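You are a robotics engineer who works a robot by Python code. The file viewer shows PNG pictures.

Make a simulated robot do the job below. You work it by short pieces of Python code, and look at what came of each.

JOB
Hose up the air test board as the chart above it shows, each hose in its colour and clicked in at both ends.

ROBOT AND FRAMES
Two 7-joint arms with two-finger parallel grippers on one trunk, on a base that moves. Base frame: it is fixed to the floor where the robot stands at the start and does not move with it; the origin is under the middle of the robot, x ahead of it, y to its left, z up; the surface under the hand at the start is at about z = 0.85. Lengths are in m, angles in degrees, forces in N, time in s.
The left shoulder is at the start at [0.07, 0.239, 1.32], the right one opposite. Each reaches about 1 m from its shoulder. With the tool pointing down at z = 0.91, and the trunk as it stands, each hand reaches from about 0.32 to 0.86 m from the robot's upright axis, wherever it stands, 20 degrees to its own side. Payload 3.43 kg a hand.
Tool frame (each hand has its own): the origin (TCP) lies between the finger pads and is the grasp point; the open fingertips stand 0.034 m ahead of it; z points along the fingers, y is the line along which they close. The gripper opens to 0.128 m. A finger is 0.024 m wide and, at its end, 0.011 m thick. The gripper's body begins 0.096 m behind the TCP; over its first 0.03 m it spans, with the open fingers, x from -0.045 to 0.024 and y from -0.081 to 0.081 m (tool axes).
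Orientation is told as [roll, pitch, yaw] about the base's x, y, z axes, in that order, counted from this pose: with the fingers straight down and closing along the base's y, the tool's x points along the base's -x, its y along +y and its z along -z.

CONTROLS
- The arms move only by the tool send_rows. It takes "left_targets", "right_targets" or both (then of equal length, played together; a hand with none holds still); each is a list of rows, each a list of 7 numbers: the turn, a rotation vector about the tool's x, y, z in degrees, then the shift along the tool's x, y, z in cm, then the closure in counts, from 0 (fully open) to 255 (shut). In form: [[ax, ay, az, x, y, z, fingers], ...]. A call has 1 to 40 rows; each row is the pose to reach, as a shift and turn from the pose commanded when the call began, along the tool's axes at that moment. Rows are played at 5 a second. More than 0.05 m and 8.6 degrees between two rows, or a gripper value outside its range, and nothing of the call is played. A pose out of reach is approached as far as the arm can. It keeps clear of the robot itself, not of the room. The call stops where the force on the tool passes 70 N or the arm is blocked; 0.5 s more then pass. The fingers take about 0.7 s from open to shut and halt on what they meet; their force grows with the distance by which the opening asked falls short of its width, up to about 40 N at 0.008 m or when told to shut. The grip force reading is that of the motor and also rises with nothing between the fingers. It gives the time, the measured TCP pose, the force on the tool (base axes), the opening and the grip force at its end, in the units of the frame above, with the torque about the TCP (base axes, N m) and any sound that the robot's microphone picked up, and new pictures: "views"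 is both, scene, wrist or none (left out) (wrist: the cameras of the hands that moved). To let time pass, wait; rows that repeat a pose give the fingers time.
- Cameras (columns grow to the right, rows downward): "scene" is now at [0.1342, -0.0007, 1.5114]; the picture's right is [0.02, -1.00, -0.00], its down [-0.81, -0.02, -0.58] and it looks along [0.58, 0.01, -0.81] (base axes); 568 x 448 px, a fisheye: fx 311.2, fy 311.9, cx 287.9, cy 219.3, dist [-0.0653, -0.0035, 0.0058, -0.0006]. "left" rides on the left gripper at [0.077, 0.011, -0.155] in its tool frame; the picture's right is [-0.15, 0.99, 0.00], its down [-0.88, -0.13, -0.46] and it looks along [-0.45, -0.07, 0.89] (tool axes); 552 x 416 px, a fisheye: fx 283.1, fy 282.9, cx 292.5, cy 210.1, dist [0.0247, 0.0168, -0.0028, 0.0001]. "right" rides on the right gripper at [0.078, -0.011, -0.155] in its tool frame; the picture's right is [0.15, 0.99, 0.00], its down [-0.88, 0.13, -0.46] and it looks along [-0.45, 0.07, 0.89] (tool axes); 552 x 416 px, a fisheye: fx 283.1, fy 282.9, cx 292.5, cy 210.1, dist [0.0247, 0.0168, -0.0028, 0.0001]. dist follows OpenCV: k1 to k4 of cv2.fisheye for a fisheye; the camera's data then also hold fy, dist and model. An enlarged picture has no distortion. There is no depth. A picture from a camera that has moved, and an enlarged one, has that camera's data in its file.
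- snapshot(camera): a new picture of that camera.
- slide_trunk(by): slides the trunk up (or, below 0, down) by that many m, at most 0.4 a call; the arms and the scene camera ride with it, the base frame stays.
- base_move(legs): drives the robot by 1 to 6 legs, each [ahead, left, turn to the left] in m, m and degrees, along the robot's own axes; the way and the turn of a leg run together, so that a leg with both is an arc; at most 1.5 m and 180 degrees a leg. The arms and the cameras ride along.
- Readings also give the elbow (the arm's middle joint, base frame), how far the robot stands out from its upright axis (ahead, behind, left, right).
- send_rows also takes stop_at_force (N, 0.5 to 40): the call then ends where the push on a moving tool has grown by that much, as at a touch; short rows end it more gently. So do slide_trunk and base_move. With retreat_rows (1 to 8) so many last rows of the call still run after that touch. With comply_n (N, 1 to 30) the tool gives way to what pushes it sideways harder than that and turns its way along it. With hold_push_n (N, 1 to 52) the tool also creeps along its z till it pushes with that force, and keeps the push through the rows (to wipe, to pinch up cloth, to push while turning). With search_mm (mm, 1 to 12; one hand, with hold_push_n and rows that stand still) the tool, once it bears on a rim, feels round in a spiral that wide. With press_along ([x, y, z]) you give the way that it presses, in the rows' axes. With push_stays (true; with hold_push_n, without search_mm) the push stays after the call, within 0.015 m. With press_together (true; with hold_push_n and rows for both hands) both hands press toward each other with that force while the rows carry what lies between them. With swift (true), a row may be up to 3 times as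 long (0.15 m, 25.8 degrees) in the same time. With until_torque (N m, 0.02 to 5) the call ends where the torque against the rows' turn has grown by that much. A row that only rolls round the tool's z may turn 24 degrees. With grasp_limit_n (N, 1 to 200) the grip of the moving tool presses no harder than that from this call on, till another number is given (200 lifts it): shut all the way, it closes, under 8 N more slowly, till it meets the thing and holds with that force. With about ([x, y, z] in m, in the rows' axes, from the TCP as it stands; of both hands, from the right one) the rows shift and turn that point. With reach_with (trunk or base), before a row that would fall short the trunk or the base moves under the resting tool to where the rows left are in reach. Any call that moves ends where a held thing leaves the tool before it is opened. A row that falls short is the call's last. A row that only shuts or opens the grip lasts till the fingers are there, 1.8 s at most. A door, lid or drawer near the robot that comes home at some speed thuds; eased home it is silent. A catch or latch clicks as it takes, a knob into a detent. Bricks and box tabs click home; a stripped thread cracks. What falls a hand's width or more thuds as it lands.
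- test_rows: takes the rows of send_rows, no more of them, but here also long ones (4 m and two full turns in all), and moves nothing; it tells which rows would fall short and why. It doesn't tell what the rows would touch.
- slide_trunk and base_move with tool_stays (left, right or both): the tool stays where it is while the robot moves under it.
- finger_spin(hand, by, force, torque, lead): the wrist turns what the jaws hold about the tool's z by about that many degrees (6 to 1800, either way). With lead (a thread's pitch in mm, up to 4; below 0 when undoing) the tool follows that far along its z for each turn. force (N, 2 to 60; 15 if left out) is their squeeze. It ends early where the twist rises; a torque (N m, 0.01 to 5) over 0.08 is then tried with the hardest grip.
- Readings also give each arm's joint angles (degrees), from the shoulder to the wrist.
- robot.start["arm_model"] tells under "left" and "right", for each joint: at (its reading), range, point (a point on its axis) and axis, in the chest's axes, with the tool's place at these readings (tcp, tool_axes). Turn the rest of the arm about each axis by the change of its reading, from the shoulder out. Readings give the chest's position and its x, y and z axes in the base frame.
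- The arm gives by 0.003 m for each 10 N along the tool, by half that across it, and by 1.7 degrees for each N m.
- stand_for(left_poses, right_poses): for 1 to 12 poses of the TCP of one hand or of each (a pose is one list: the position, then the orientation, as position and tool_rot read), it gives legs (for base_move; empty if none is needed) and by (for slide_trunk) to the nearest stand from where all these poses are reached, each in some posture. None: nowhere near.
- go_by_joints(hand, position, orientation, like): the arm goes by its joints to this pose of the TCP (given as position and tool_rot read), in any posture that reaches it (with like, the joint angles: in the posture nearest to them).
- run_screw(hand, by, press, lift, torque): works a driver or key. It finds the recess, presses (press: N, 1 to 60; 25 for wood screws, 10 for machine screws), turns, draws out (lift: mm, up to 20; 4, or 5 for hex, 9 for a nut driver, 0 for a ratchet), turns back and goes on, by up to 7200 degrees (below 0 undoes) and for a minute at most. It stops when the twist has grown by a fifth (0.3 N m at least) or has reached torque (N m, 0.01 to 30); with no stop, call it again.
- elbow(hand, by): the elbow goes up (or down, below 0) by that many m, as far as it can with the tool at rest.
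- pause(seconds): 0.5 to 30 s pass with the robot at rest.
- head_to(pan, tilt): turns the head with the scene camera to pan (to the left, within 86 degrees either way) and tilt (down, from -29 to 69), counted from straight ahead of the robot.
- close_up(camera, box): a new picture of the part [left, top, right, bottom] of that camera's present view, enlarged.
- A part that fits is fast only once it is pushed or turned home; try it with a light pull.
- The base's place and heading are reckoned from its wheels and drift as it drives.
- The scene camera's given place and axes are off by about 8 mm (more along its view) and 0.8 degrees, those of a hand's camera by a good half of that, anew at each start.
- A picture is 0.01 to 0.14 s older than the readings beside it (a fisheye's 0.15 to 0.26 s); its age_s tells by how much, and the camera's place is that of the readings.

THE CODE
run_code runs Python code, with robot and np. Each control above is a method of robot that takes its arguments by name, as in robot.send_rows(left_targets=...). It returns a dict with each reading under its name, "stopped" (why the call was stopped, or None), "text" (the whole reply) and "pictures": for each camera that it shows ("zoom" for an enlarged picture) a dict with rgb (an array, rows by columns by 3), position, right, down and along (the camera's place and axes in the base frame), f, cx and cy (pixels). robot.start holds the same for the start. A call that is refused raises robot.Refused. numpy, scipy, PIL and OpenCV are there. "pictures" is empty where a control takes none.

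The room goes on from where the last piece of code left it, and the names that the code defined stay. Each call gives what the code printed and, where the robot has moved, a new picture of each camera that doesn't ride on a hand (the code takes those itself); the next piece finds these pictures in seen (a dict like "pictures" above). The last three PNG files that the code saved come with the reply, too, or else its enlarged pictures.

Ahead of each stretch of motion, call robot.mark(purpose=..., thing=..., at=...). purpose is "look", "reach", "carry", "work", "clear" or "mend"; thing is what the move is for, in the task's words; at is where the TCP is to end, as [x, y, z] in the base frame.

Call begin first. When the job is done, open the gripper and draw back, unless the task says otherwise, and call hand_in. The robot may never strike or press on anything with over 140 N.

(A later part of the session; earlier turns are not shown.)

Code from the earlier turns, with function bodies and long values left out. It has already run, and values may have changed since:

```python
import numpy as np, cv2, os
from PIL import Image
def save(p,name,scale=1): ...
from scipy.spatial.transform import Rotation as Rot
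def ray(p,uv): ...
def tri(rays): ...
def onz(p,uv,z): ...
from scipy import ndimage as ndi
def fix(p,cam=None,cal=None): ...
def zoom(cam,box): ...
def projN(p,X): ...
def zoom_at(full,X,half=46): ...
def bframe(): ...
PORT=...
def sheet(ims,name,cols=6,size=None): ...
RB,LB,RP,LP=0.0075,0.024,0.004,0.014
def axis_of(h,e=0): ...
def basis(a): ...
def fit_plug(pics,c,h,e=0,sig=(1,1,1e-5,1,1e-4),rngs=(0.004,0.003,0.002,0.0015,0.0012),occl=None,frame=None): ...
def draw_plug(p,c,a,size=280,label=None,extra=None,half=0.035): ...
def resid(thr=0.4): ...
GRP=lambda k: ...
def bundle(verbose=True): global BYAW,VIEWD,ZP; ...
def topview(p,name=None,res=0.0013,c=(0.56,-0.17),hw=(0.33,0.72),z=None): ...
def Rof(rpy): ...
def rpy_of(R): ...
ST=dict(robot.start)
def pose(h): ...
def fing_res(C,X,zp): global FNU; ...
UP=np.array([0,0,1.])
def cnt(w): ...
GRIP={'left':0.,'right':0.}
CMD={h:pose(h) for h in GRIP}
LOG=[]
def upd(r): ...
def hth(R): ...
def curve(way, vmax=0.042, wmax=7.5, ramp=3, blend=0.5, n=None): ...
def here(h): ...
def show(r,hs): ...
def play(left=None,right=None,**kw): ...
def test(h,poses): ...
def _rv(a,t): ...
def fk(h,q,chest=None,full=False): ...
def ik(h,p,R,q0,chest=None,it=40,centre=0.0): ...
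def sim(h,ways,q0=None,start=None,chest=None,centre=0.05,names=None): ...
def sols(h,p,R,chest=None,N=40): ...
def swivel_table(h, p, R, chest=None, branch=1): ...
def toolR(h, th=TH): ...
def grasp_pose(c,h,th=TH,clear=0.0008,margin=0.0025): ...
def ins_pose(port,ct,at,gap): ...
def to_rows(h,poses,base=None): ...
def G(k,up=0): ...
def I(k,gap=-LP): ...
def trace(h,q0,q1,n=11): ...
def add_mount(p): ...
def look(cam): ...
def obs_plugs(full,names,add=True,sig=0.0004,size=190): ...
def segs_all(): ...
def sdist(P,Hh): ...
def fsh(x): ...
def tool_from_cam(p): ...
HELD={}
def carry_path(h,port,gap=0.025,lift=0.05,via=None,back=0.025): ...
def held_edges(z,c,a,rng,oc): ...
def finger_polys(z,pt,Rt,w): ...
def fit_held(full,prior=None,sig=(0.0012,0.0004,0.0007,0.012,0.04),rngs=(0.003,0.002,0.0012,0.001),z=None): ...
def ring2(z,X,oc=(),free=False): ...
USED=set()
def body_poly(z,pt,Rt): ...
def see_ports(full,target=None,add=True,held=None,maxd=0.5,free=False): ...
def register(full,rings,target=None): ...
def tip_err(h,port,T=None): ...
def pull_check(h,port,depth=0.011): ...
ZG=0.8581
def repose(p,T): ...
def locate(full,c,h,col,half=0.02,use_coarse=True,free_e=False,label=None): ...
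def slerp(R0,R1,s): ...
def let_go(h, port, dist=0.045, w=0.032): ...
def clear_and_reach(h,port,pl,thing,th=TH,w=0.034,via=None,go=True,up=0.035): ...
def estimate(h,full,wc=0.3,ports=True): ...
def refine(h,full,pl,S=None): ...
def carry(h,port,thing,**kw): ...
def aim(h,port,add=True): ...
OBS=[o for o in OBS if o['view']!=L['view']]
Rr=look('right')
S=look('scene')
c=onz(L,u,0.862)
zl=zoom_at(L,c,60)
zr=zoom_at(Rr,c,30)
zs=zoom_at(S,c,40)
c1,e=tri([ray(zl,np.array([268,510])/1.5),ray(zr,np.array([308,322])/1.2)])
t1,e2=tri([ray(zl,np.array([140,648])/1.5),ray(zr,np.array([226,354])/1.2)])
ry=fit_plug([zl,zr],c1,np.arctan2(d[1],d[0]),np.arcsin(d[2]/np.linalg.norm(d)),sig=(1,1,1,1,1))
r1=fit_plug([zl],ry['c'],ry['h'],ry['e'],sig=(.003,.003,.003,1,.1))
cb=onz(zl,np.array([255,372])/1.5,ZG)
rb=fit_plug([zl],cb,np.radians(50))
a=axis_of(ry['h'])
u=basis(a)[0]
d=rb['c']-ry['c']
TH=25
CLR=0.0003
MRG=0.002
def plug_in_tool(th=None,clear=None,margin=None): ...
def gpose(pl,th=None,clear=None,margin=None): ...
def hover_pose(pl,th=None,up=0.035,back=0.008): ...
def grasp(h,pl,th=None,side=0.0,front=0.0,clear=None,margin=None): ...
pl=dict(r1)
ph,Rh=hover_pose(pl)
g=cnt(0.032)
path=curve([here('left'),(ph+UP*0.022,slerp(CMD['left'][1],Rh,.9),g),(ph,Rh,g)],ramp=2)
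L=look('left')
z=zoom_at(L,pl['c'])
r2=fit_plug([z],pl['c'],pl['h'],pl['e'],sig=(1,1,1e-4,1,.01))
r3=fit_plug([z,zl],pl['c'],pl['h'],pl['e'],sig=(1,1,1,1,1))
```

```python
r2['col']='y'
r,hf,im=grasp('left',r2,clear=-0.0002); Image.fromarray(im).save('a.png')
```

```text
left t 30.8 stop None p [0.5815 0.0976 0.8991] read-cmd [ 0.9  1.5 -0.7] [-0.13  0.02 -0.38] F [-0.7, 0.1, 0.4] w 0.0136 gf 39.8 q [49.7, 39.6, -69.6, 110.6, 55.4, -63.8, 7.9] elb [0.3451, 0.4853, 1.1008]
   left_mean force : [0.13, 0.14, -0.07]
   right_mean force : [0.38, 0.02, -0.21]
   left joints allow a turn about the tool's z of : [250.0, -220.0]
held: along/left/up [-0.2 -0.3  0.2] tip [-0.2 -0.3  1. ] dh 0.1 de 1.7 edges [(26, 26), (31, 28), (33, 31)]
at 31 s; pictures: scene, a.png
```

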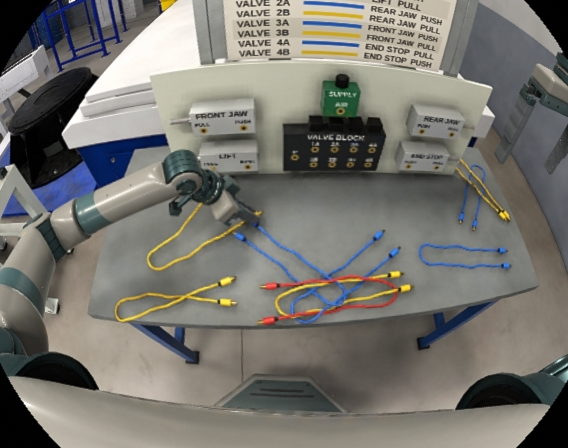

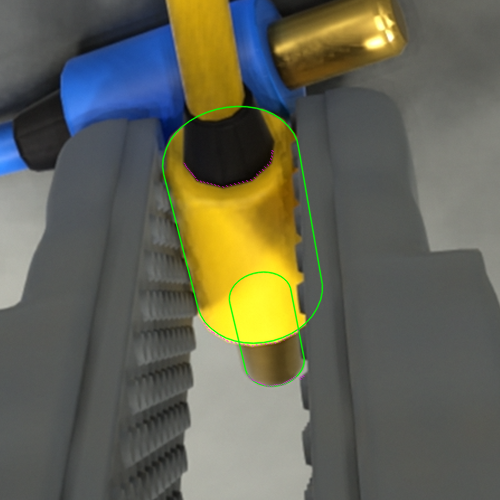

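```python
def carry_path(h,port,gap=0.025,lift=0.05,via=None,back=0.02,vmax=0.034):
    pe,Re=ins_pose(PORT[port],*HELD[h],gap); p0,R0=CMD[h]; n=bframe()[0]
    way=[here(h),(p0+UP*lift,slerp(R0,Re,.06),255)]+(via or [])+[(pe-n*back+UP*0.006,slerp(R0,Re,.95),255),(pe,Re,255)]
    return curve(way,vmax=vmax,wmax=7,ramp=3,blend=0.6)
def aim(h,port,add=True):
    full=look(h); HELD[h],im=fit_held(full)
    o,ims=see_ports(full,held=HELD[h],add=add,maxd=0.36); T=register(full,o,port)
    print('  true-cmd',np.round((T[0]-CMD[h][0])*1e3,1),np.round(np.degrees(Rot.from_matrix(T[1]@CMD[h][1].T).as_rotvec()),2)); CMD[h]=T; print(' ',tip_err(h,port))
    big=cv2.resize(full['rgb'],(663,500))
    Image.fromarray(np.hstack([im,big])).save('a.png'); return full,o
HELD['left']=hf
r=carry('left','1B','yellow hose',lift=0.045)
if r and not r['stopped']: L,o=aim('left','1B')
```

```text
13 every row is in reach
left t 34.9 stop None p [ 0.6574 -0.0665  0.959 ] read-cmd [-0.8  2.6  0.3] [ 0.18  0.1  -0.12] F [-0.4, -0.9, -0.3] w 0.0136 gf 39.8 q [57.5, 3.1, -66.6, 88.4, 32.1, -100.6, 71.6] elb [0.4379, 0.2332, 1.0973]
   left joints allow a turn about the tool's z of : [270.0, -130.0]
held: along/left/up [-0.1  0.   0.1] tip [-0.1  0.   0.2] dh -0.0 de 0.2 edges [(26, 26), (30, 25), (33, 29)]
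   P right -0.9 up 0.9 n 126 
   LIFT PUSH right -1.5 up 0.5 n 123 
   1B right -0.7 up 0.7 n 72 
   3B right -0.4 up 0.8 n 144 
   4B right -0.3 up 0.9 n 142 
  view shift [-0.6 -0.3  1.4] [ 0.03 -0.03  0.05] res {'P': 0.12, 'LIFT PUSH': 0.06, '1B': 0.02, '3B': 0.04, '4B': 0.02}
  true-cmd [-0.3  0.6  0.1] [ 0.12  0.11 -0.16]
  tip in -25.4 right -0.6 up 0.2; axis right 0.2 up 0.1
at 35 s; pictures: scene, a.png
```

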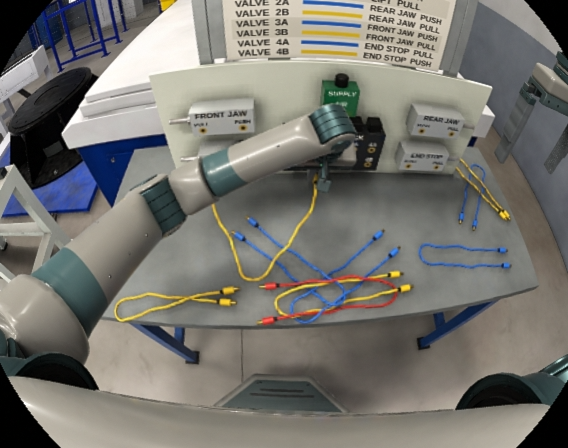

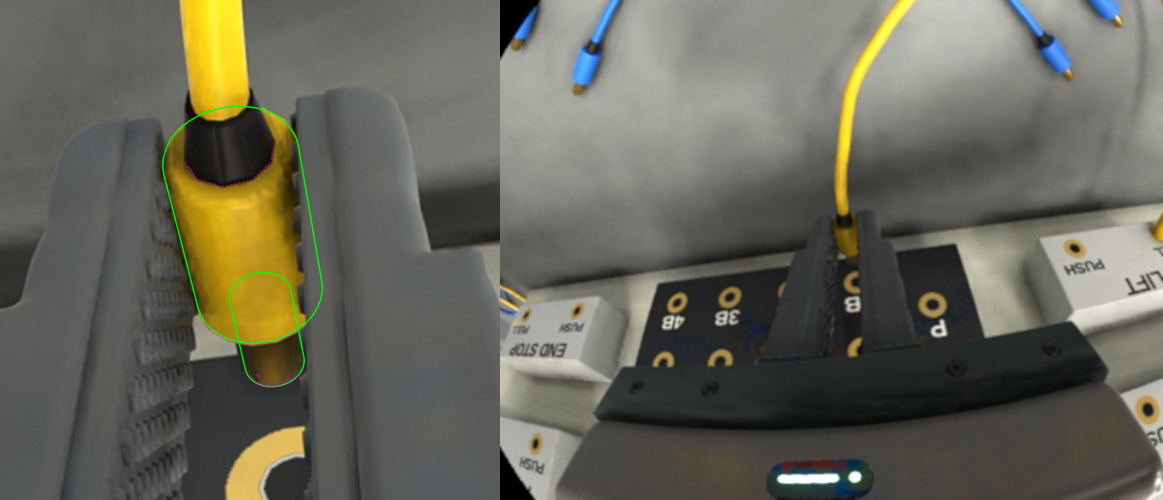

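```python
def insert(h,port,thing,last=19.0):
    robot.mark(purpose='work',thing=thing+' plug into '+port,at=ins_pose(PORT[port],*HELD[h],-LP)[0].tolist())
    gaps=[19,13,8,4,1,-2,-5,-8,-11,-13.5,-15.5,-17.5,-last]
    r=play(**{h:[(*ins_pose(PORT[port],*HELD[h],g*1e-3),255) for g in gaps]},stop_at_force=24)
    print(' ',tip_err(h,port,pose(h)))
    if r['stopped'] or 'snap' not in str(r.get('heard','')): print('NO CLEAN SNAP'); return False
    F=pull_check(h,port,0.0105); return F>2
ok=insert('left','1B','yellow hose'); print(ok)
L=look('left'); hf,im=fit_held(L); Image.fromarray(im).save('b.png')
S=look('scene'); topview(S,'a.png'); save(zoom('scene',[245,215,425,345]),'c.png',1.8)
```

```text
left t 38.1 stop None p [ 0.6975 -0.065   0.9583] read-cmd [-4.7  0.7 -0.3] [-0.31  0.38 -0.02] F [-12.2, 0.9, 0.5] w 0.0136 gf 39.5 q [59.6, 1.7, -65.1, 79.5, 33.1, -95.8, 66.7] elb [0.4484, 0.2217, 1.1118]
   left joints allow a turn about the tool's z of : [260.0, -130.0]
   heard : snap
  tip in 14.2 right -0.9 up -0.6; axis right 0.0 up -0.4
left t 39.3 stop None p [ 0.6961 -0.0647  0.9577] read-cmd [ 2.4  1.7 -0.9] [-0.41 -0.73 -0.2 ] F [7.8, -1.0, -1.0] w 0.0136 gf 40.3 q [59.1, 2.3, -65.4, 81.5, 32.0, -96.0, 67.5] elb [0.4429, 0.2266, 1.1091]
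   left_mean force : [6.01, -0.73, -0.76]
   right_mean force : [0.02, 0.09, -0.1]
   left joints allow a turn about the tool's z of : [260.0, -130.0]
pull 5.9 N, now 7.7; tip in 13.4 right -1.1 up -0.4; axis right 0.2 up 0.7
True
held: along/left/up [ 0. -0.  0.] tip [ 0.  -0.1  0.3] dh -0.2 de 0.6 edges [(26, 26), (19, 4), (33, 32)]
at 39 s; pictures: scene, b.png, a.png, c.png
```

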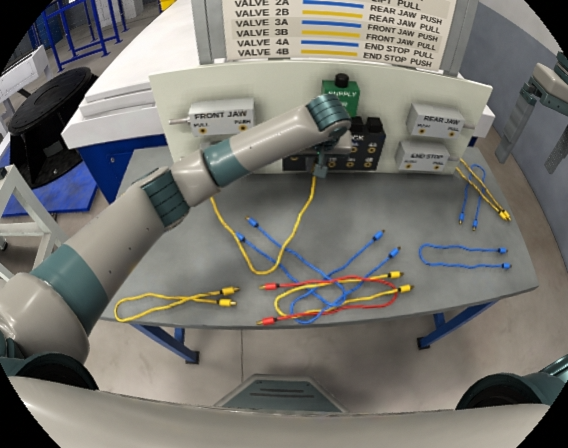

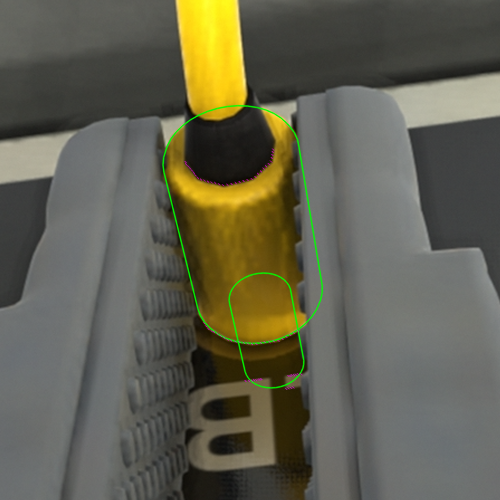

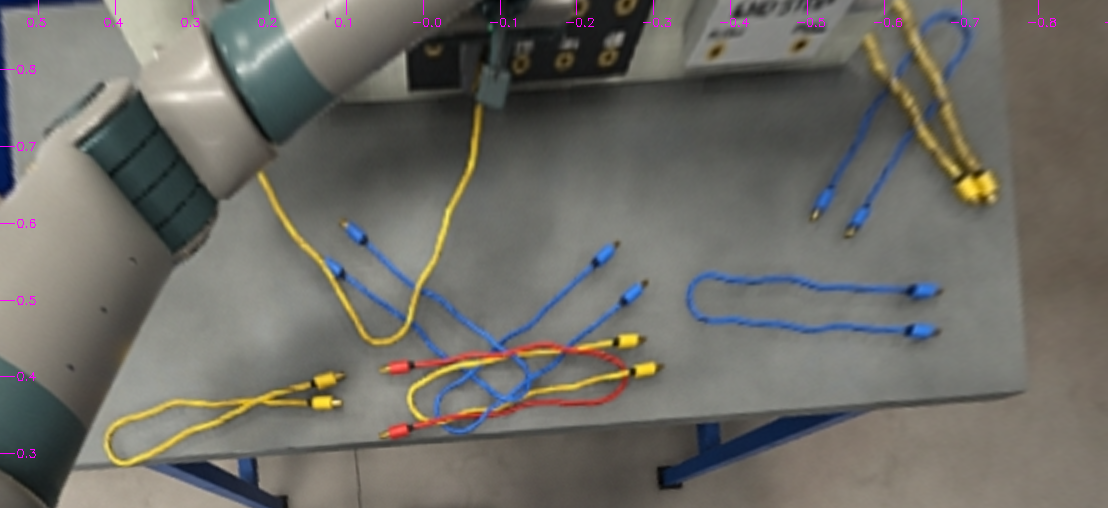

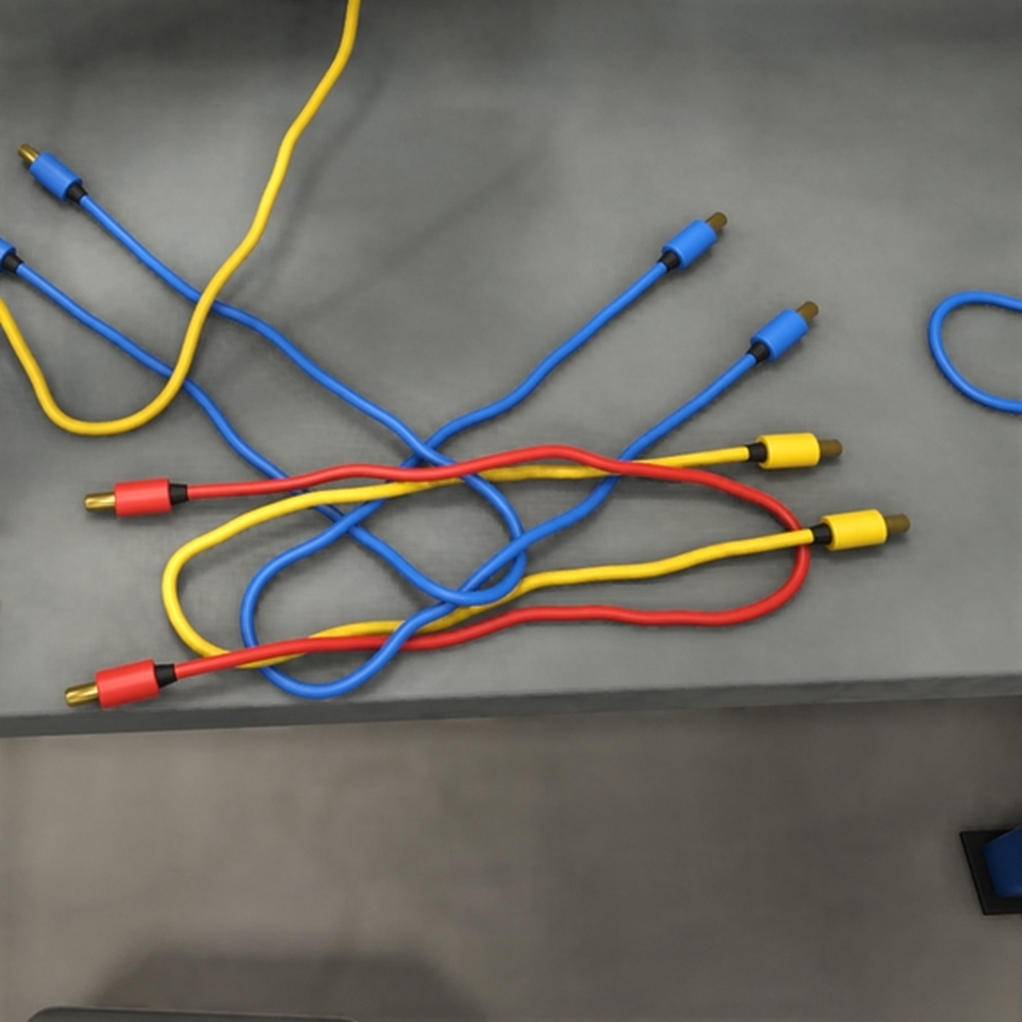

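```python
save(zoom('scene',[270,265,345,335]),'a.png',2)
save(zoom('scene',[325,255,400,325]),'b.png',1.5)
save(zoom('right',[395,80,490,160]),'c.png',2)
```

```text
at 39 s; pictures: a.png, b.png, c.png
```

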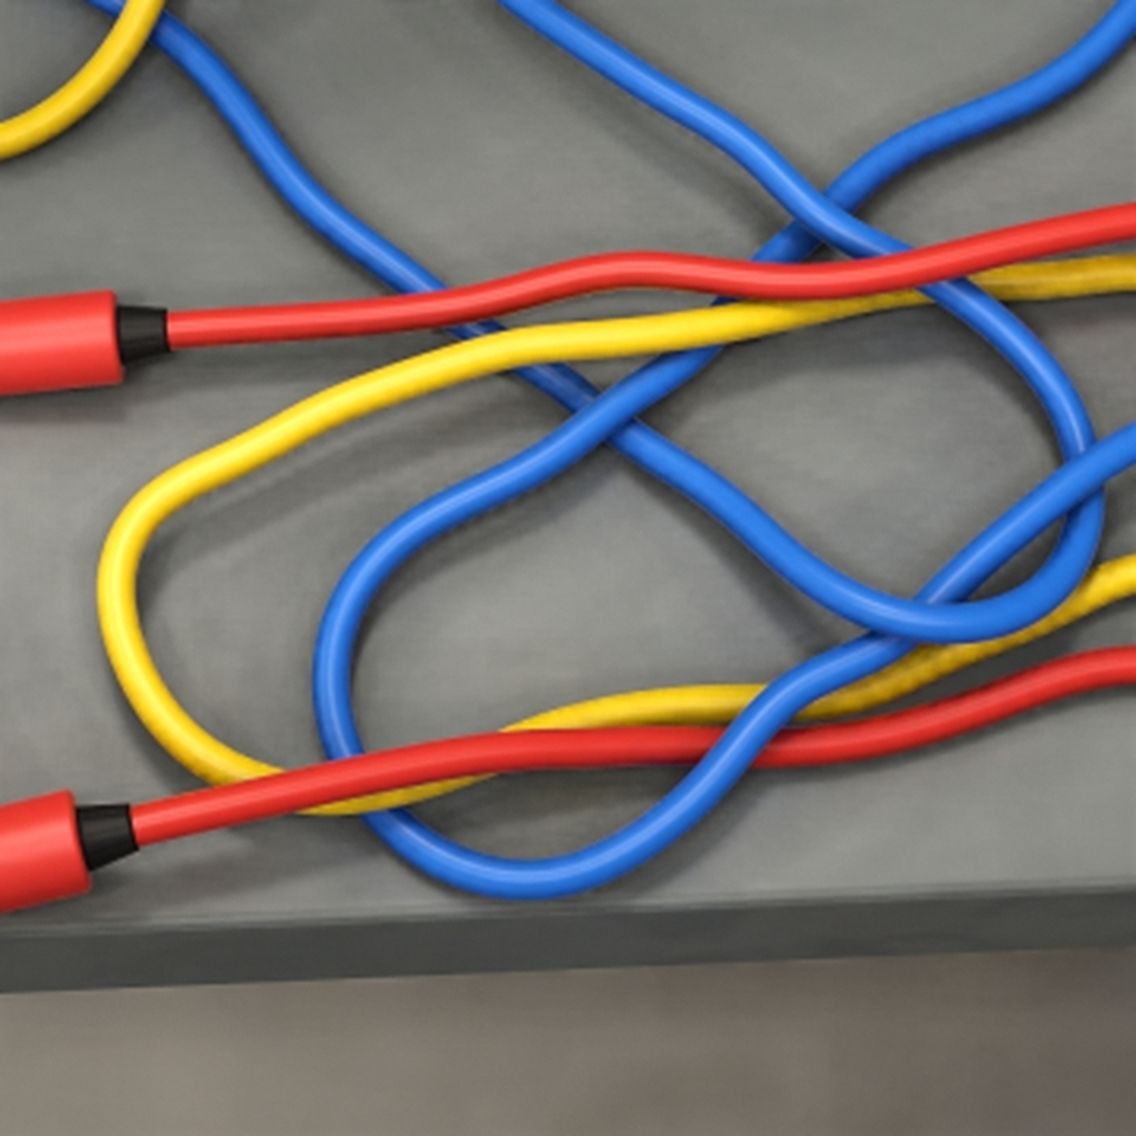

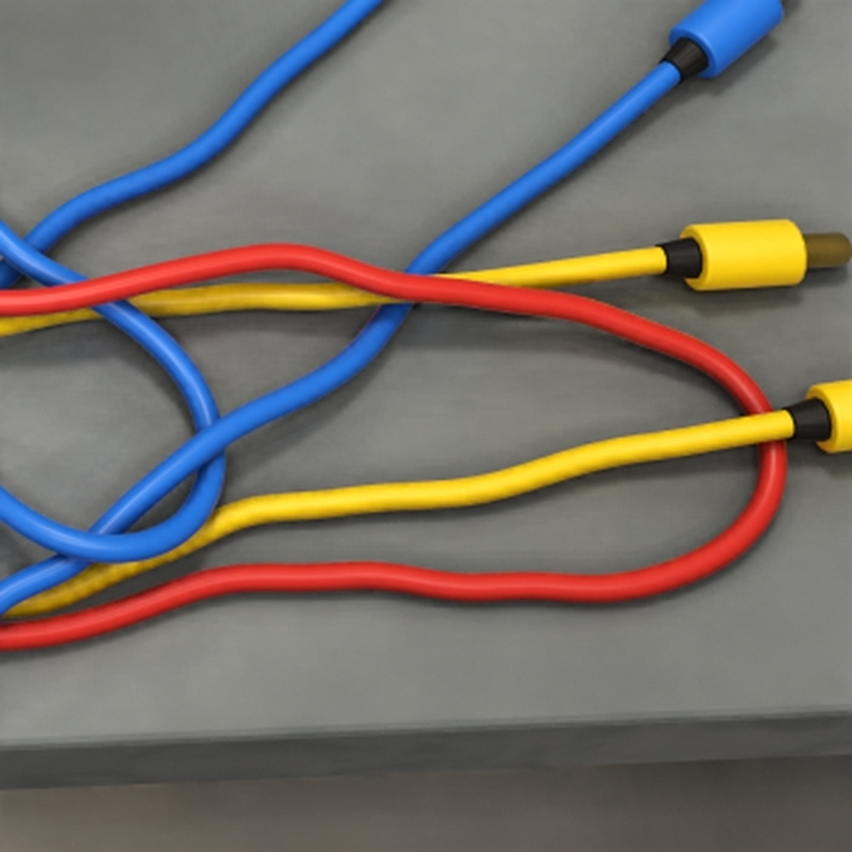

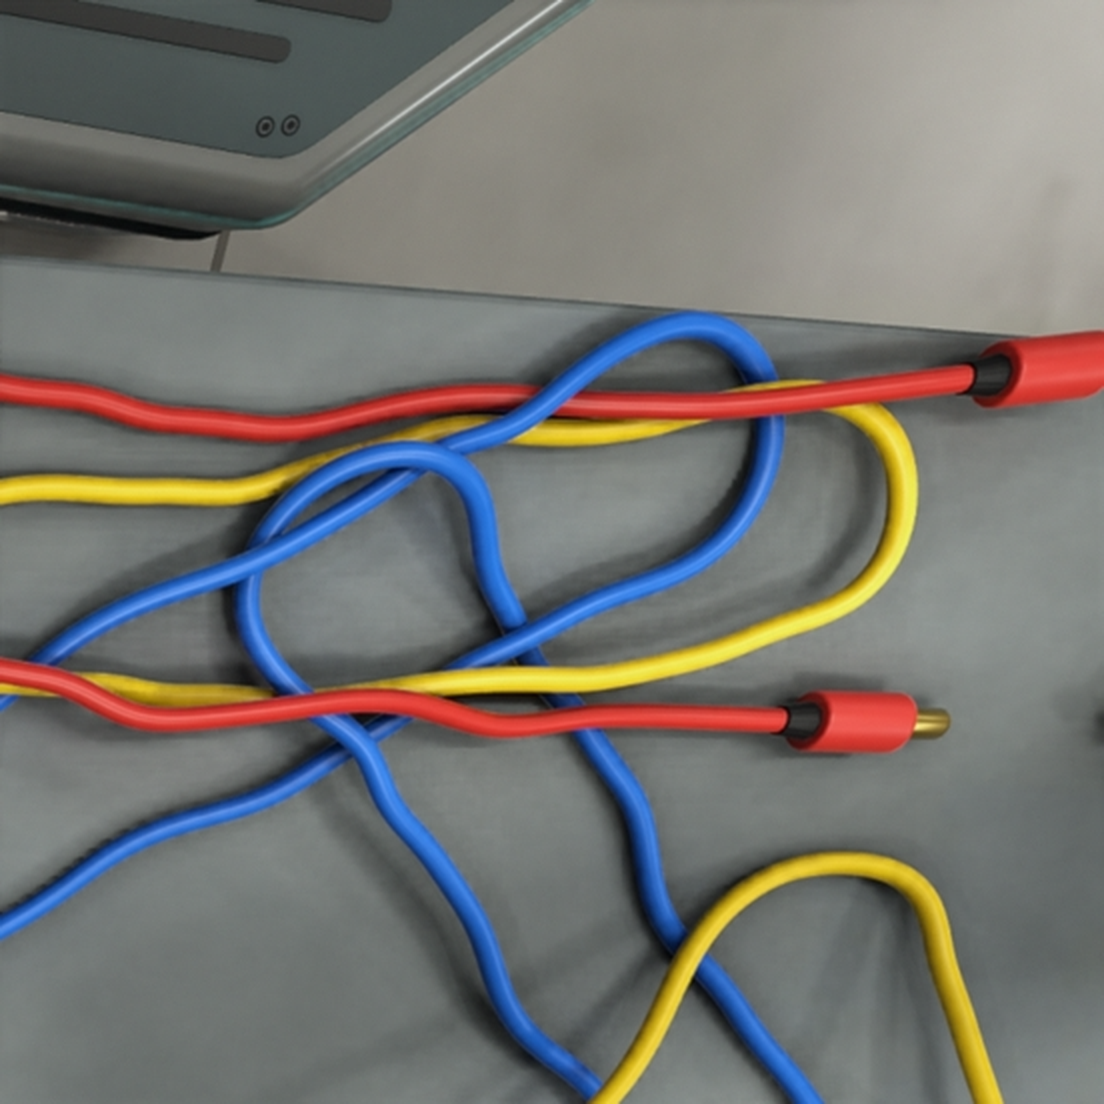

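```python
pb,im=locate(S,(0.582,0.084),np.radians(49),'b',label='B1a'); pb2,im2=locate(S,(0.538,0.114),np.radians(57),'b',label='B1b',use_coarse=False)
py,im3=locate(S,(0.394,0.128),np.radians(-80),'y',label='Y2a',use_coarse=False); py2,im4=locate(S,(0.366,0.13),np.radians(-92),'y',label='Y2b',use_coarse=False); sheet([im,im2,im3,im4],'a.png',2)
q0=np.array(ST['right_joint angles']); pg,Rg=gpose(pb)
for off in([-.06,-.08,.14],[-.12,-.2,.2]):
    pv=pg+off; qv,ep,er,P=ik('right',pv,Rg,[55,30,-78,112,50,-72,20]); print(off,np.round(qv),ep,er,P[3]); trace('right',q0,qv,9)
```

```text
scene B1a [0.5816 0.0851 0.8581] h 48.8 e -0.0 94 94
scene B1b [0.5376 0.1146 0.8581] h 58.2 e 0.0 76 54
scene Y2a [0.393  0.1246 0.8581] h -74.6 e -0.0 113 109
scene Y2b [0.3642 0.1285 0.8581] h -89.7 e 0.0 112 94
[-0.06, -0.08, 0.14] [ 63.  27. -71. 126.  56. -90.  41.] 4.832858208278228e-09 7.801184698023611e-07 [ 0.4278 -0.4052  1.1443]
0.0 tcp [ 0.45 -0.4   1.29] z [ 0. -0. -1.] wrist [ 0.45 -0.4   1.52] elbow [ 0.16 -0.56  1.58] off 0.00
0.1 tcp [ 0.47 -0.36  1.28] z [ 0.23  0.52 -0.82] wrist [ 0.42 -0.48  1.48] elbow [ 0.11 -0.62  1.51] off 0.03
0.2 tcp [ 0.52 -0.34  1.31] z [ 0.49  0.76 -0.42] wrist [ 0.4  -0.52  1.41] elbow [ 0.09 -0.66  1.42] off 0.08
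0.4 tcp [ 0.58 -0.36  1.32] z [ 0.71  0.7  -0.04] wrist [ 0.41 -0.52  1.33] elbow [ 0.1  -0.67  1.32] off 0.14
0.5 tcp [ 0.63 -0.36  1.28] z [0.86 0.5  0.08] wrist [ 0.43 -0.48  1.27] elbow [ 0.14 -0.66  1.24] off 0.18
0.6 tcp [ 0.67 -0.31  1.21] z [ 0.92  0.39 -0.07] wrist [ 0.46 -0.4   1.22] elbow [ 0.21 -0.62  1.17] off 0.21
0.8 tcp [ 0.67 -0.2   1.13] z [ 0.83  0.43 -0.36] wrist [ 0.48 -0.3   1.21] elbow [ 0.28 -0.56  1.13] off 0.19
0.9 tcp [ 0.61 -0.08  1.06] z [ 0.57  0.47 -0.67] wrist [ 0.48 -0.19  1.22] elbow [ 0.36 -0.49  1.12] off 0.11
1.0 tcp [ 0.51 -0.01  1.03] z [ 0.28  0.32 -0.91] wrist [ 0.45 -0.08  1.24] elbow [ 0.43 -0.41  1.14] off 0.00
[-0.12, -0.2, 0.2] [ 66.  45. -65. 143.  69. -89.  42.] 1.818827898189606e-09 2.6384837054009885e-07 [ 0.3708 -0.5239  1.1995]
0.0 tcp [ 0.45 -0.4   1.29] z [ 0. -0. -1.] wrist [ 0.45 -0.4   1.52] elbow [ 0.16 -0.56  1.58] off 0.00
0.1 tcp [ 0.46 -0.34  1.29] z [ 0.2   0.51 -0.84] wrist [ 0.41 -0.46  1.49] elbow [ 0.11 -0.61  1.53] off 0.04
0.2 tcp [ 0.49 -0.31  1.33] z [ 0.44  0.78 -0.45] wrist [ 0.39 -0.49  1.44] elbow [ 0.09 -0.65  1.45] off 0.10
0.4 tcp [ 0.53 -0.32  1.36] z [ 0.65  0.75 -0.07] wrist [ 0.38 -0.5   1.38] elbow [ 0.09 -0.66  1.38] off 0.14
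0.5 tcp [ 0.58 -0.33  1.35] z [0.82 0.57 0.07] wrist [ 0.38 -0.47  1.33] elbow [ 0.11 -0.67  1.3 ] off 0.16
0.6 tcp [ 0.61 -0.31  1.29] z [ 0.89  0.45 -0.05] wrist [ 0.4  -0.42  1.3 ] elbow [ 0.16 -0.65  1.24] off 0.17
0.8 tcp [ 0.6  -0.24  1.21] z [ 0.82  0.46 -0.33] wrist [ 0.41 -0.35  1.29] elbow [ 0.23 -0.62  1.2 ] off 0.15
0.9 tcp [ 0.54 -0.16  1.14] z [ 0.59  0.48 -0.65] wrist [ 0.4  -0.27  1.29] elbow [ 0.3  -0.58  1.19] off 0.09
1.0 tcp [ 0.45 -0.13  1.09] z [ 0.28  0.32 -0.91] wrist [ 0.39 -0.2   1.3 ] elbow [ 0.37 -0.52  1.2 ] off 0.00
at 39 s; pictures: a.png
```

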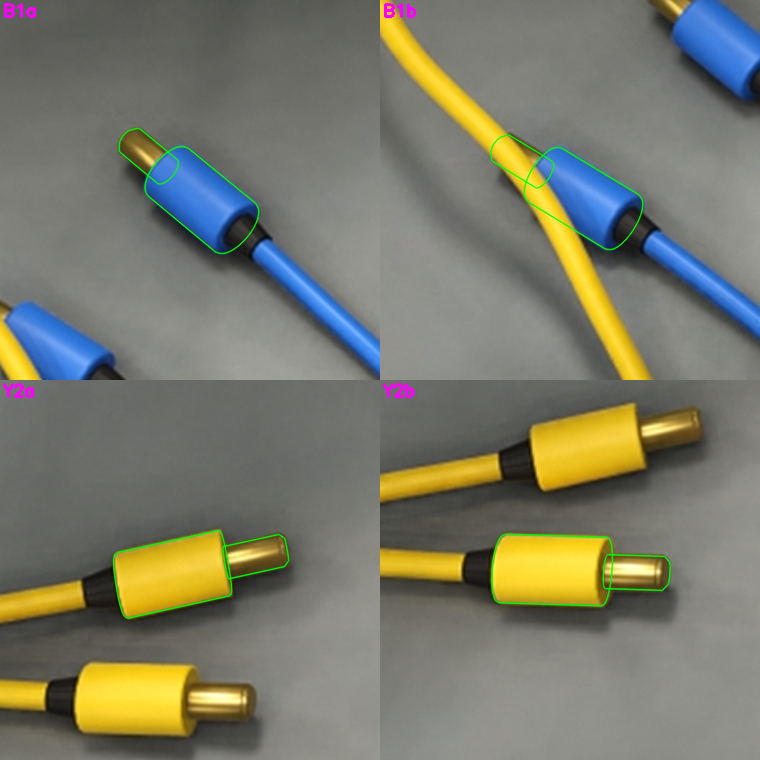

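```python
def clear_to(h,port,end,via=None,w=0.032):
    first,w1=let_go(h,port,w=w); path=curve([first[-1],w1]+(via or [])+[end],vmax=0.044,wmax=7.8,ramp=2.5,blend=0.6); t=test(h,first+path); print(len(path),t)
    if 'every row' not in t: return None
    robot.mark(purpose='clear',thing='plug in '+port,at=end[0].tolist()); USED.add(port)
    return play(**{h:first[:1]+path})
pgy,Rgy=gpose(py)
r=clear_to('left','1B',(pgy+[-.01,.13,.14],Rgy,cnt(0.026)),via=[(np.array([0.56,0.0,1.04]),slerp(CMD['left'][1],Rgy,.25),cnt(0.03))])
pv=pg+[-.12,-.17,.17]; qv,ep,er,P=ik('right',pv,Rg,[60,36,-74,130,60,-80,30]); print(np.round(qv))
if r and not r['stopped']:
    robot.mark(purpose='reach',thing='blue hose, first plug',at=pg.tolist())
    r=upd(robot.go_by_joints(hand='right',position=pv.tolist(),orientation=rpy_of(Rg).tolist(),like=qv.tolist())); CMD['right']=(pv,Rg); show(r,['right'])
    Rr=look('right'); L=look('left'); S=look('scene'); save(Rr,'r.png',1.5); save(L,'l.png',1.5)
```

```text
15 every row is in reach
left t 45.1 stop None p [0.3788 0.2709 1.0239] read-cmd [-0.2  1.6 -2.9] [-0.29 -0.08 -0.18] F [0.0, -0.5, 0.1] w 0.0257 gf 0.0 q [54.1, 78.7, -67.4, 142.9, 81.2, -62.9, -13.1] elb [0.1681, 0.6524, 1.2604]
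   left joints allow a turn about the tool's z of : [160.0, -180.0]
[ 64.  41. -70. 141.  62. -89.  44.]
right t 51.0 stop None p [ 0.452  -0.0969  1.0562] read-cmd [ 0.4 -0.5 -0.6] [-0.06 -0.07  0.14] F [0.4, -0.4, 0.3] w 0.1281 gf 0.1 q [63.5, 40.8, -68.2, 141.9, 62.2, -90.0, 44.0] elb [0.3809, -0.4977, 1.1747]
at 51 s; pictures: scene, r.png, l.png
```

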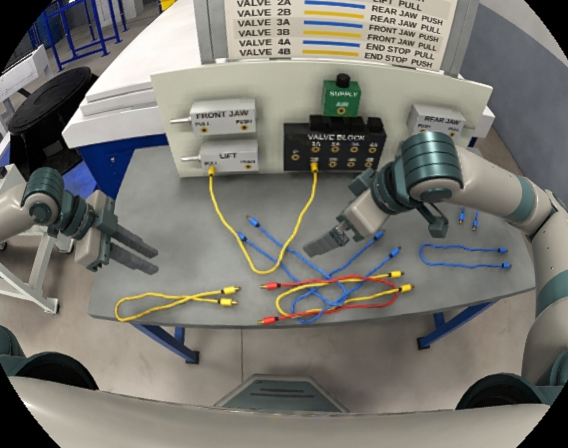

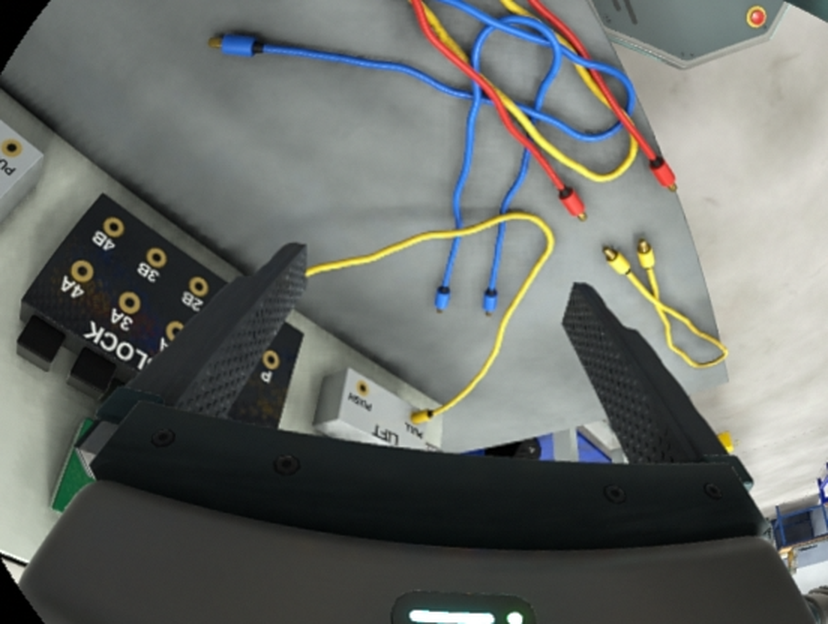

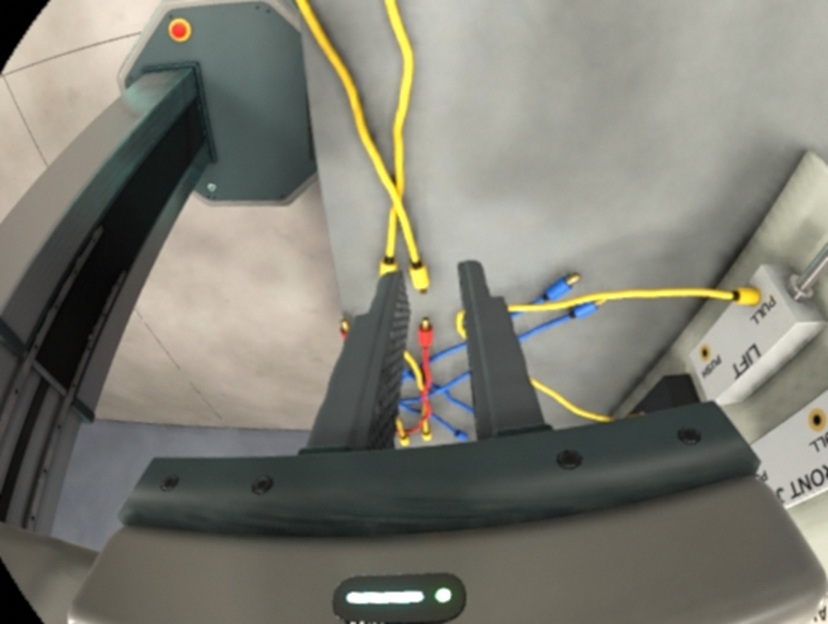

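```python
o,ims=see_ports(Rr,maxd=0.6); o,ims=see_ports(L,maxd=0.6)
Q=bundle(); resid(0.35)
for p in(Rr,L,S): fix(p)
def cmask(p,col):
    f=p['rgb'].astype(np.float32)
    return {'y':np.minimum(f[...,0],f[...,1])-f[...,2],'b':f[...,2]-f[...,0],'r':f[...,0]-np.maximum(f[...,1],f[...,2])}[col]
def depth_on(pa,uv,others,col,zr=(0.85,1.1)):
    o,d=ray(pa,uv); zs=np.arange(zr[0],zr[1],0.001); X=o+d*((zs-o[2])/d[2])[:,None]; s=0
    for p in others:
        U=projN(p,X); s=s+ndi.map_coordinates(cmask(p,col),[U[:,1],U[:,0]],order=1)
    return X[np.argmax(ndi.gaussian_filter1d(s,1))],round(float(s.max()))
m=cmask(S,'y')
for v in range(190,272,8):
    u=205+np.argmax(m[v,205:256]); print(depth_on(S,(u,v),[Rr],'y',(0.85,0.95)))
```

```text
P right 0.5 up 1.8 n 126 
   LIFT PUSH right 0.1 up 2.0 n 128 
   END STOP PUSH right 1.0 up 0.8 n 129 
   2B right 0.5 up 1.4 n 144 
   3A right 0.8 up 1.4 n 144 
   3B right 0.6 up 1.4 n 144 
   4A right 0.8 up 1.3 n 144 
   4B right 0.8 up 1.3 n 144 
   LIFT PUSH right -1.2 up 0.4 n 127 
scene [ 7.8123 -0.4007  5.7638] [-0.1749  0.2708 -1.0864] sd [0.9 1.1 1.2] [0.1  0.09 0.09]
left [ 2.7063 -3.0054 -3.9297] [ 0.0265  0.1564 -0.0372] sd [0.3 0.4 0.7] [0.07 0.07 0.06]
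right [-0.7463 -2.7872  2.7431] [-0.2655 -0.091  -0.0213] sd [0.3 0.4 0.8] [0.08 0.07 0.07]
yaw 4.41 zp 0.8581 (sd 0.6) port rms 0.07 plug rms 0.71 port sd [0.4 0.4 0.6]
(array([0.6301, 0.1951, 0.924 ]), 109)
(array([0.6093, 0.187 , 0.918 ]), 117)
(array([0.5892, 0.1767, 0.912 ]), 110)
(array([0.5698, 0.1642, 0.906 ]), 112)
(array([0.553, 0.153, 0.897]), 119)
(array([0.535 , 0.1315, 0.891 ]), 119)
(array([0.5194, 0.1186, 0.881 ]), 123)
(array([0.5011, 0.105 , 0.876 ]), 119)
(array([0.484 , 0.0944, 0.869 ]), 125)
(array([0.467, 0.084, 0.862]), 121)
(array([0.4498, 0.0713, 0.856 ]), 125)
at 51 s; pictures: 344_zoom.png, 345_zoom.png, 346_zoom.png
```

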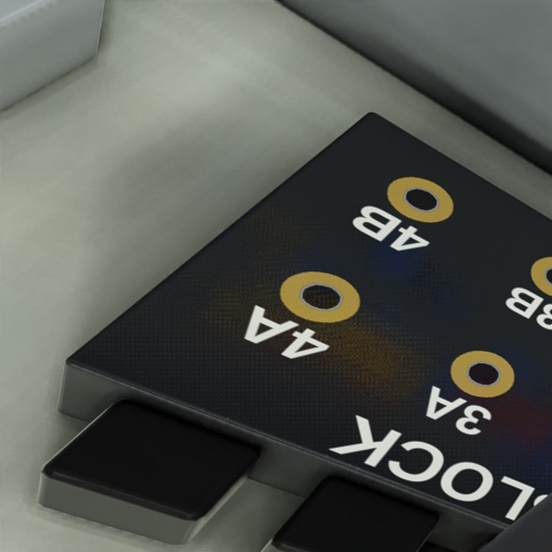

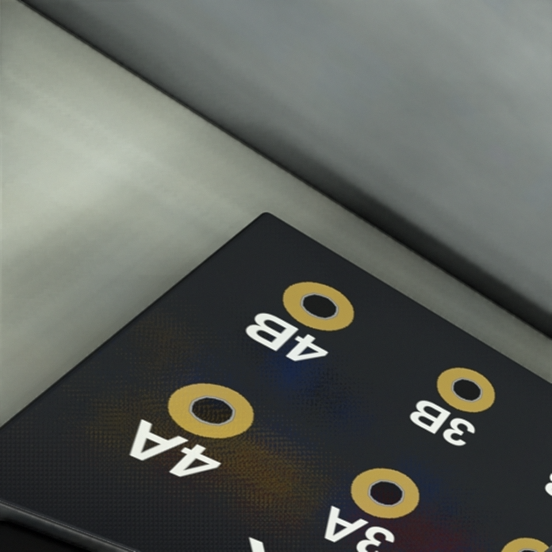

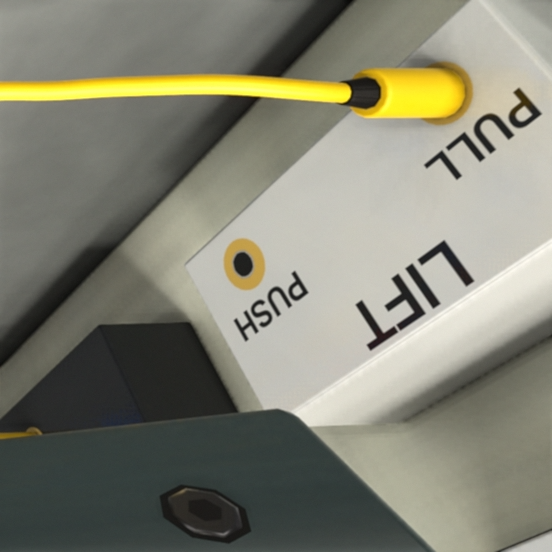

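```python
def reach(h,pl,th=None,w=0.032,via=None,up=0.035):
    ph,Rh=hover_pose(pl,th,up); g=cnt(w)
    path=curve([here(h)]+(via or [])+[(ph+UP*0.03,slerp(CMD[h][1],Rh,0.92),g),(ph,Rh,g)],vmax=0.042,wmax=7.5,ramp=2.5,blend=0.6); t=test(h,path); print(len(path),t)
    if 'every row' not in t: return None
    return play(**{h:path})
def check_and_grasp(h,pl,th=None,**kw):
    full=look(h); estimate(h,full); p2,im=refine(h,full,pl)
    r,hf,im2=grasp(h,p2,th,**kw); sheet([im,im2],'a.png',2,size=(500,500)); HELD[h]=hf; return r
r=reach('right',pb)
r=check_and_grasp('right',pb)
```

```text
9 every row is in reach
right t 53.6 stop None p [0.5661 0.0686 0.9216] read-cmd [-0.2  1.  -0.2] [-0.15  0.13  0.28] F [0.3, -0.2, 0.7] w 0.0315 gf 0.1 q [57.7, 17.4, -77.9, 105.9, 46.6, -78.4, 34.0] elb [0.4247, -0.3378, 1.0995]
   right joints allow a turn about the tool's z of : [180.0, -270.0]
  cam-cmd [-0.1  0.6  0.6] read-cmd [-0.2  1.  -0.2]
right  [0.5823 0.0866 0.8581] h 49.1 e 0.0 82 80
  hand vs scene: along 1.6 left 0.4 dh 0.3
right t 55.3 stop None p [0.573  0.0734 0.8882] read-cmd [ 1.1 -1.2  1.4] [0.18 0.2  0.06] F [-1.3, 0.9, -0.8] w 0.0136 gf 39.7 q [55.7, 16.7, -79.6, 101.6, 44.6, -74.0, 32.4] elb [0.4205, -0.3299, 1.0863]
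   left_mean force : [-0.1, -0.06, 0.0]
   right_mean force : [0.19, 0.19, -0.12]
   right joints allow a turn about the tool's z of : [180.0, -270.0]
held: along/left/up [ 0.4 -0.   0.2] tip [0.4 0.  0.8] dh 0.2 de 1.3 edges [(28, 28), (34, 34), (33, 29)]
at 55 s; pictures: scene, a.png
```

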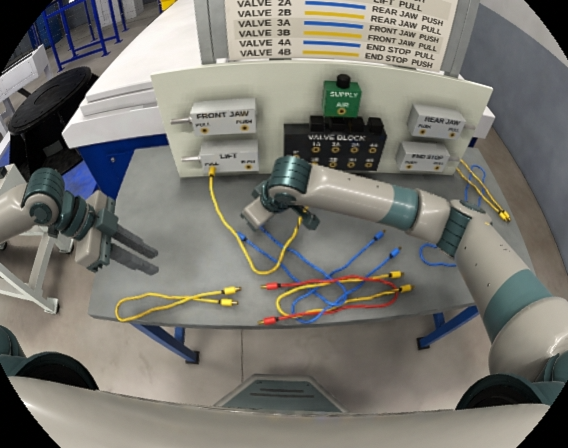

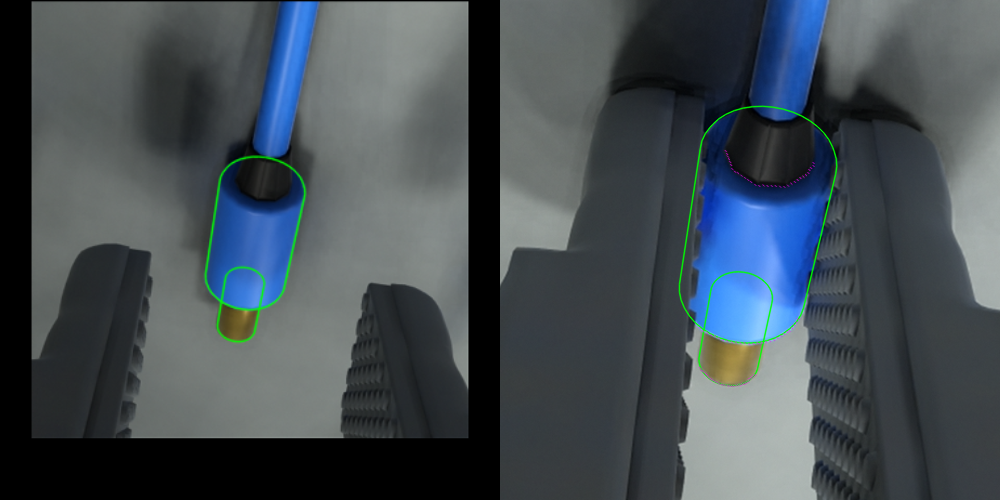

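```python
r=carry('right','1A','blue hose',lift=0.085)
if r and not r['stopped']: Rr,o=aim('right','1A')
```

```text
12 every row is in reach
right t 58.4 stop None p [ 0.6562 -0.0693  1.0123] read-cmd [-1.3  0.1 -0.9] [ 0.01 -0.15 -0.13] F [-1.4, 0.2, -0.8] w 0.0136 gf 40.4 q [63.1, 23.5, -67.2, 105.3, 45.8, -96.9, 64.9] elb [0.4356, -0.3824, 1.1464]
   right joints allow a turn about the tool's z of : [130.0, -260.0]
held: along/left/up [ 0. -0.  0.] tip [0.  0.1 0.2] dh 0.2 de 0.3 edges [(28, 28), (34, 34), (33, 30)]
   P right 0.9 up 1.5 n 42 
   LIFT PUSH right 1.4 up 1.9 n 114 
   1A right 0.4 up 1.1 n 90 
   2A right 0.1 up 1.0 n 109 
   2B right 0.1 up 1.4 n 144 
   3A right 0.0 up 0.8 n 144 
   3B right -0.1 up 1.2 n 144 
   4A right -0.1 up 0.7 n 143 
   4B right -0.3 up 1.0 n 140 
  view shift [ 0.3 -0.6 -0.4] [ 0.08  0.03 -0.1 ] res {'P': 0.26, 'LIFT PUSH': 0.0, '1A': 0.02, '2A': 0.05, '2B': 0.07, '3A': 0.03, '3B': 0.03, '4A': 0.05, '4B': 0.01}
  true-cmd [-1.3 -1.7  0.7] [-0.15 -0.21 -0.09]
  tip in -26.3 right 1.7 up 1.0; axis right -0.1 up 0.5
at 58 s; pictures: scene, a.png
```

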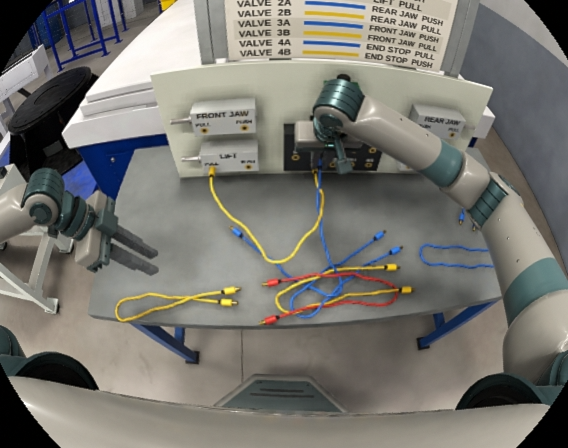

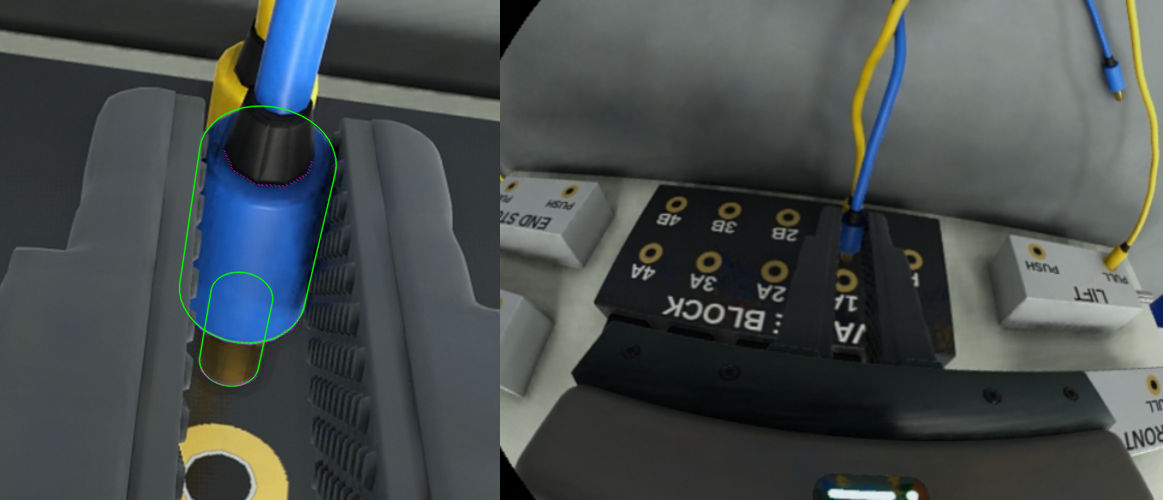

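```python
def insert(h,port,thing,last=19.0):
    robot.mark(purpose='work',thing=thing+' plug into '+port,at=ins_pose(PORT[port],*HELD[h],-LP)[0].tolist())
    gaps=[19,13,8,4,1,-2,-5,-8,-11,-13.5,-15.5,-17.5,-last]
    r=play(**{h:[(*ins_pose(PORT[port],*HELD[h],g*1e-3),255) for g in gaps]},stop_at_force=24)
    print(' ',tip_err(h,port,pose(h)))
    if r['stopped'] or 'snap' not in str(r.get('heard','')): print('NO CLEAN SNAP'); return False
    F=pull_check(h,port,0.0112); return F>2
ok=insert('right','1A','blue hose'); print(ok)
S=look('scene'); L=look('left'); Rr=look('right'); topview(S,'a.png'); save(zoom('scene',[200,180,330,290]),'b.png',1.5); save(L,'l.png',1.5)
```

```text
right t 61.4 stop None p [ 0.697  -0.0651  1.0121] read-cmd [-4.4  0.8 -1.1] [0.23 0.61 0.21] F [-14.4, -3.3, 2.2] w 0.0136 gf 39.9 q [64.9, 20.9, -66.3, 95.7, 47.3, -93.8, 59.3] elb [0.4476, -0.3644, 1.1563]
   right joints allow a turn about the tool's z of : [160.0, -250.0]
   heard : snap
  tip in 14.3 right -1.4 up -1.5; axis right -0.2 up -0.6
right t 62.3 stop None p [ 0.6967 -0.0655  1.0135] read-cmd [3.  1.  0.3] [ 0.37 -0.08  0.05] F [3.7, -0.5, 0.5] w 0.0136 gf 40.0 q [64.5, 21.3, -66.3, 97.2, 46.4, -93.9, 60.2] elb [0.4453, -0.364, 1.1545]
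   left_mean force : [-0.06, 0.16, 0.23]
   right_mean force : [-0.87, -0.71, 1.41]
   right joints allow a turn about the tool's z of : [160.0, -250.0]
pull -0.9 N, now 3.7; tip in 14.4 right -1.0 up 0.4; axis right -0.1 up 0.1
True
at 62 s; pictures: scene, a.png, b.png, l.png
```

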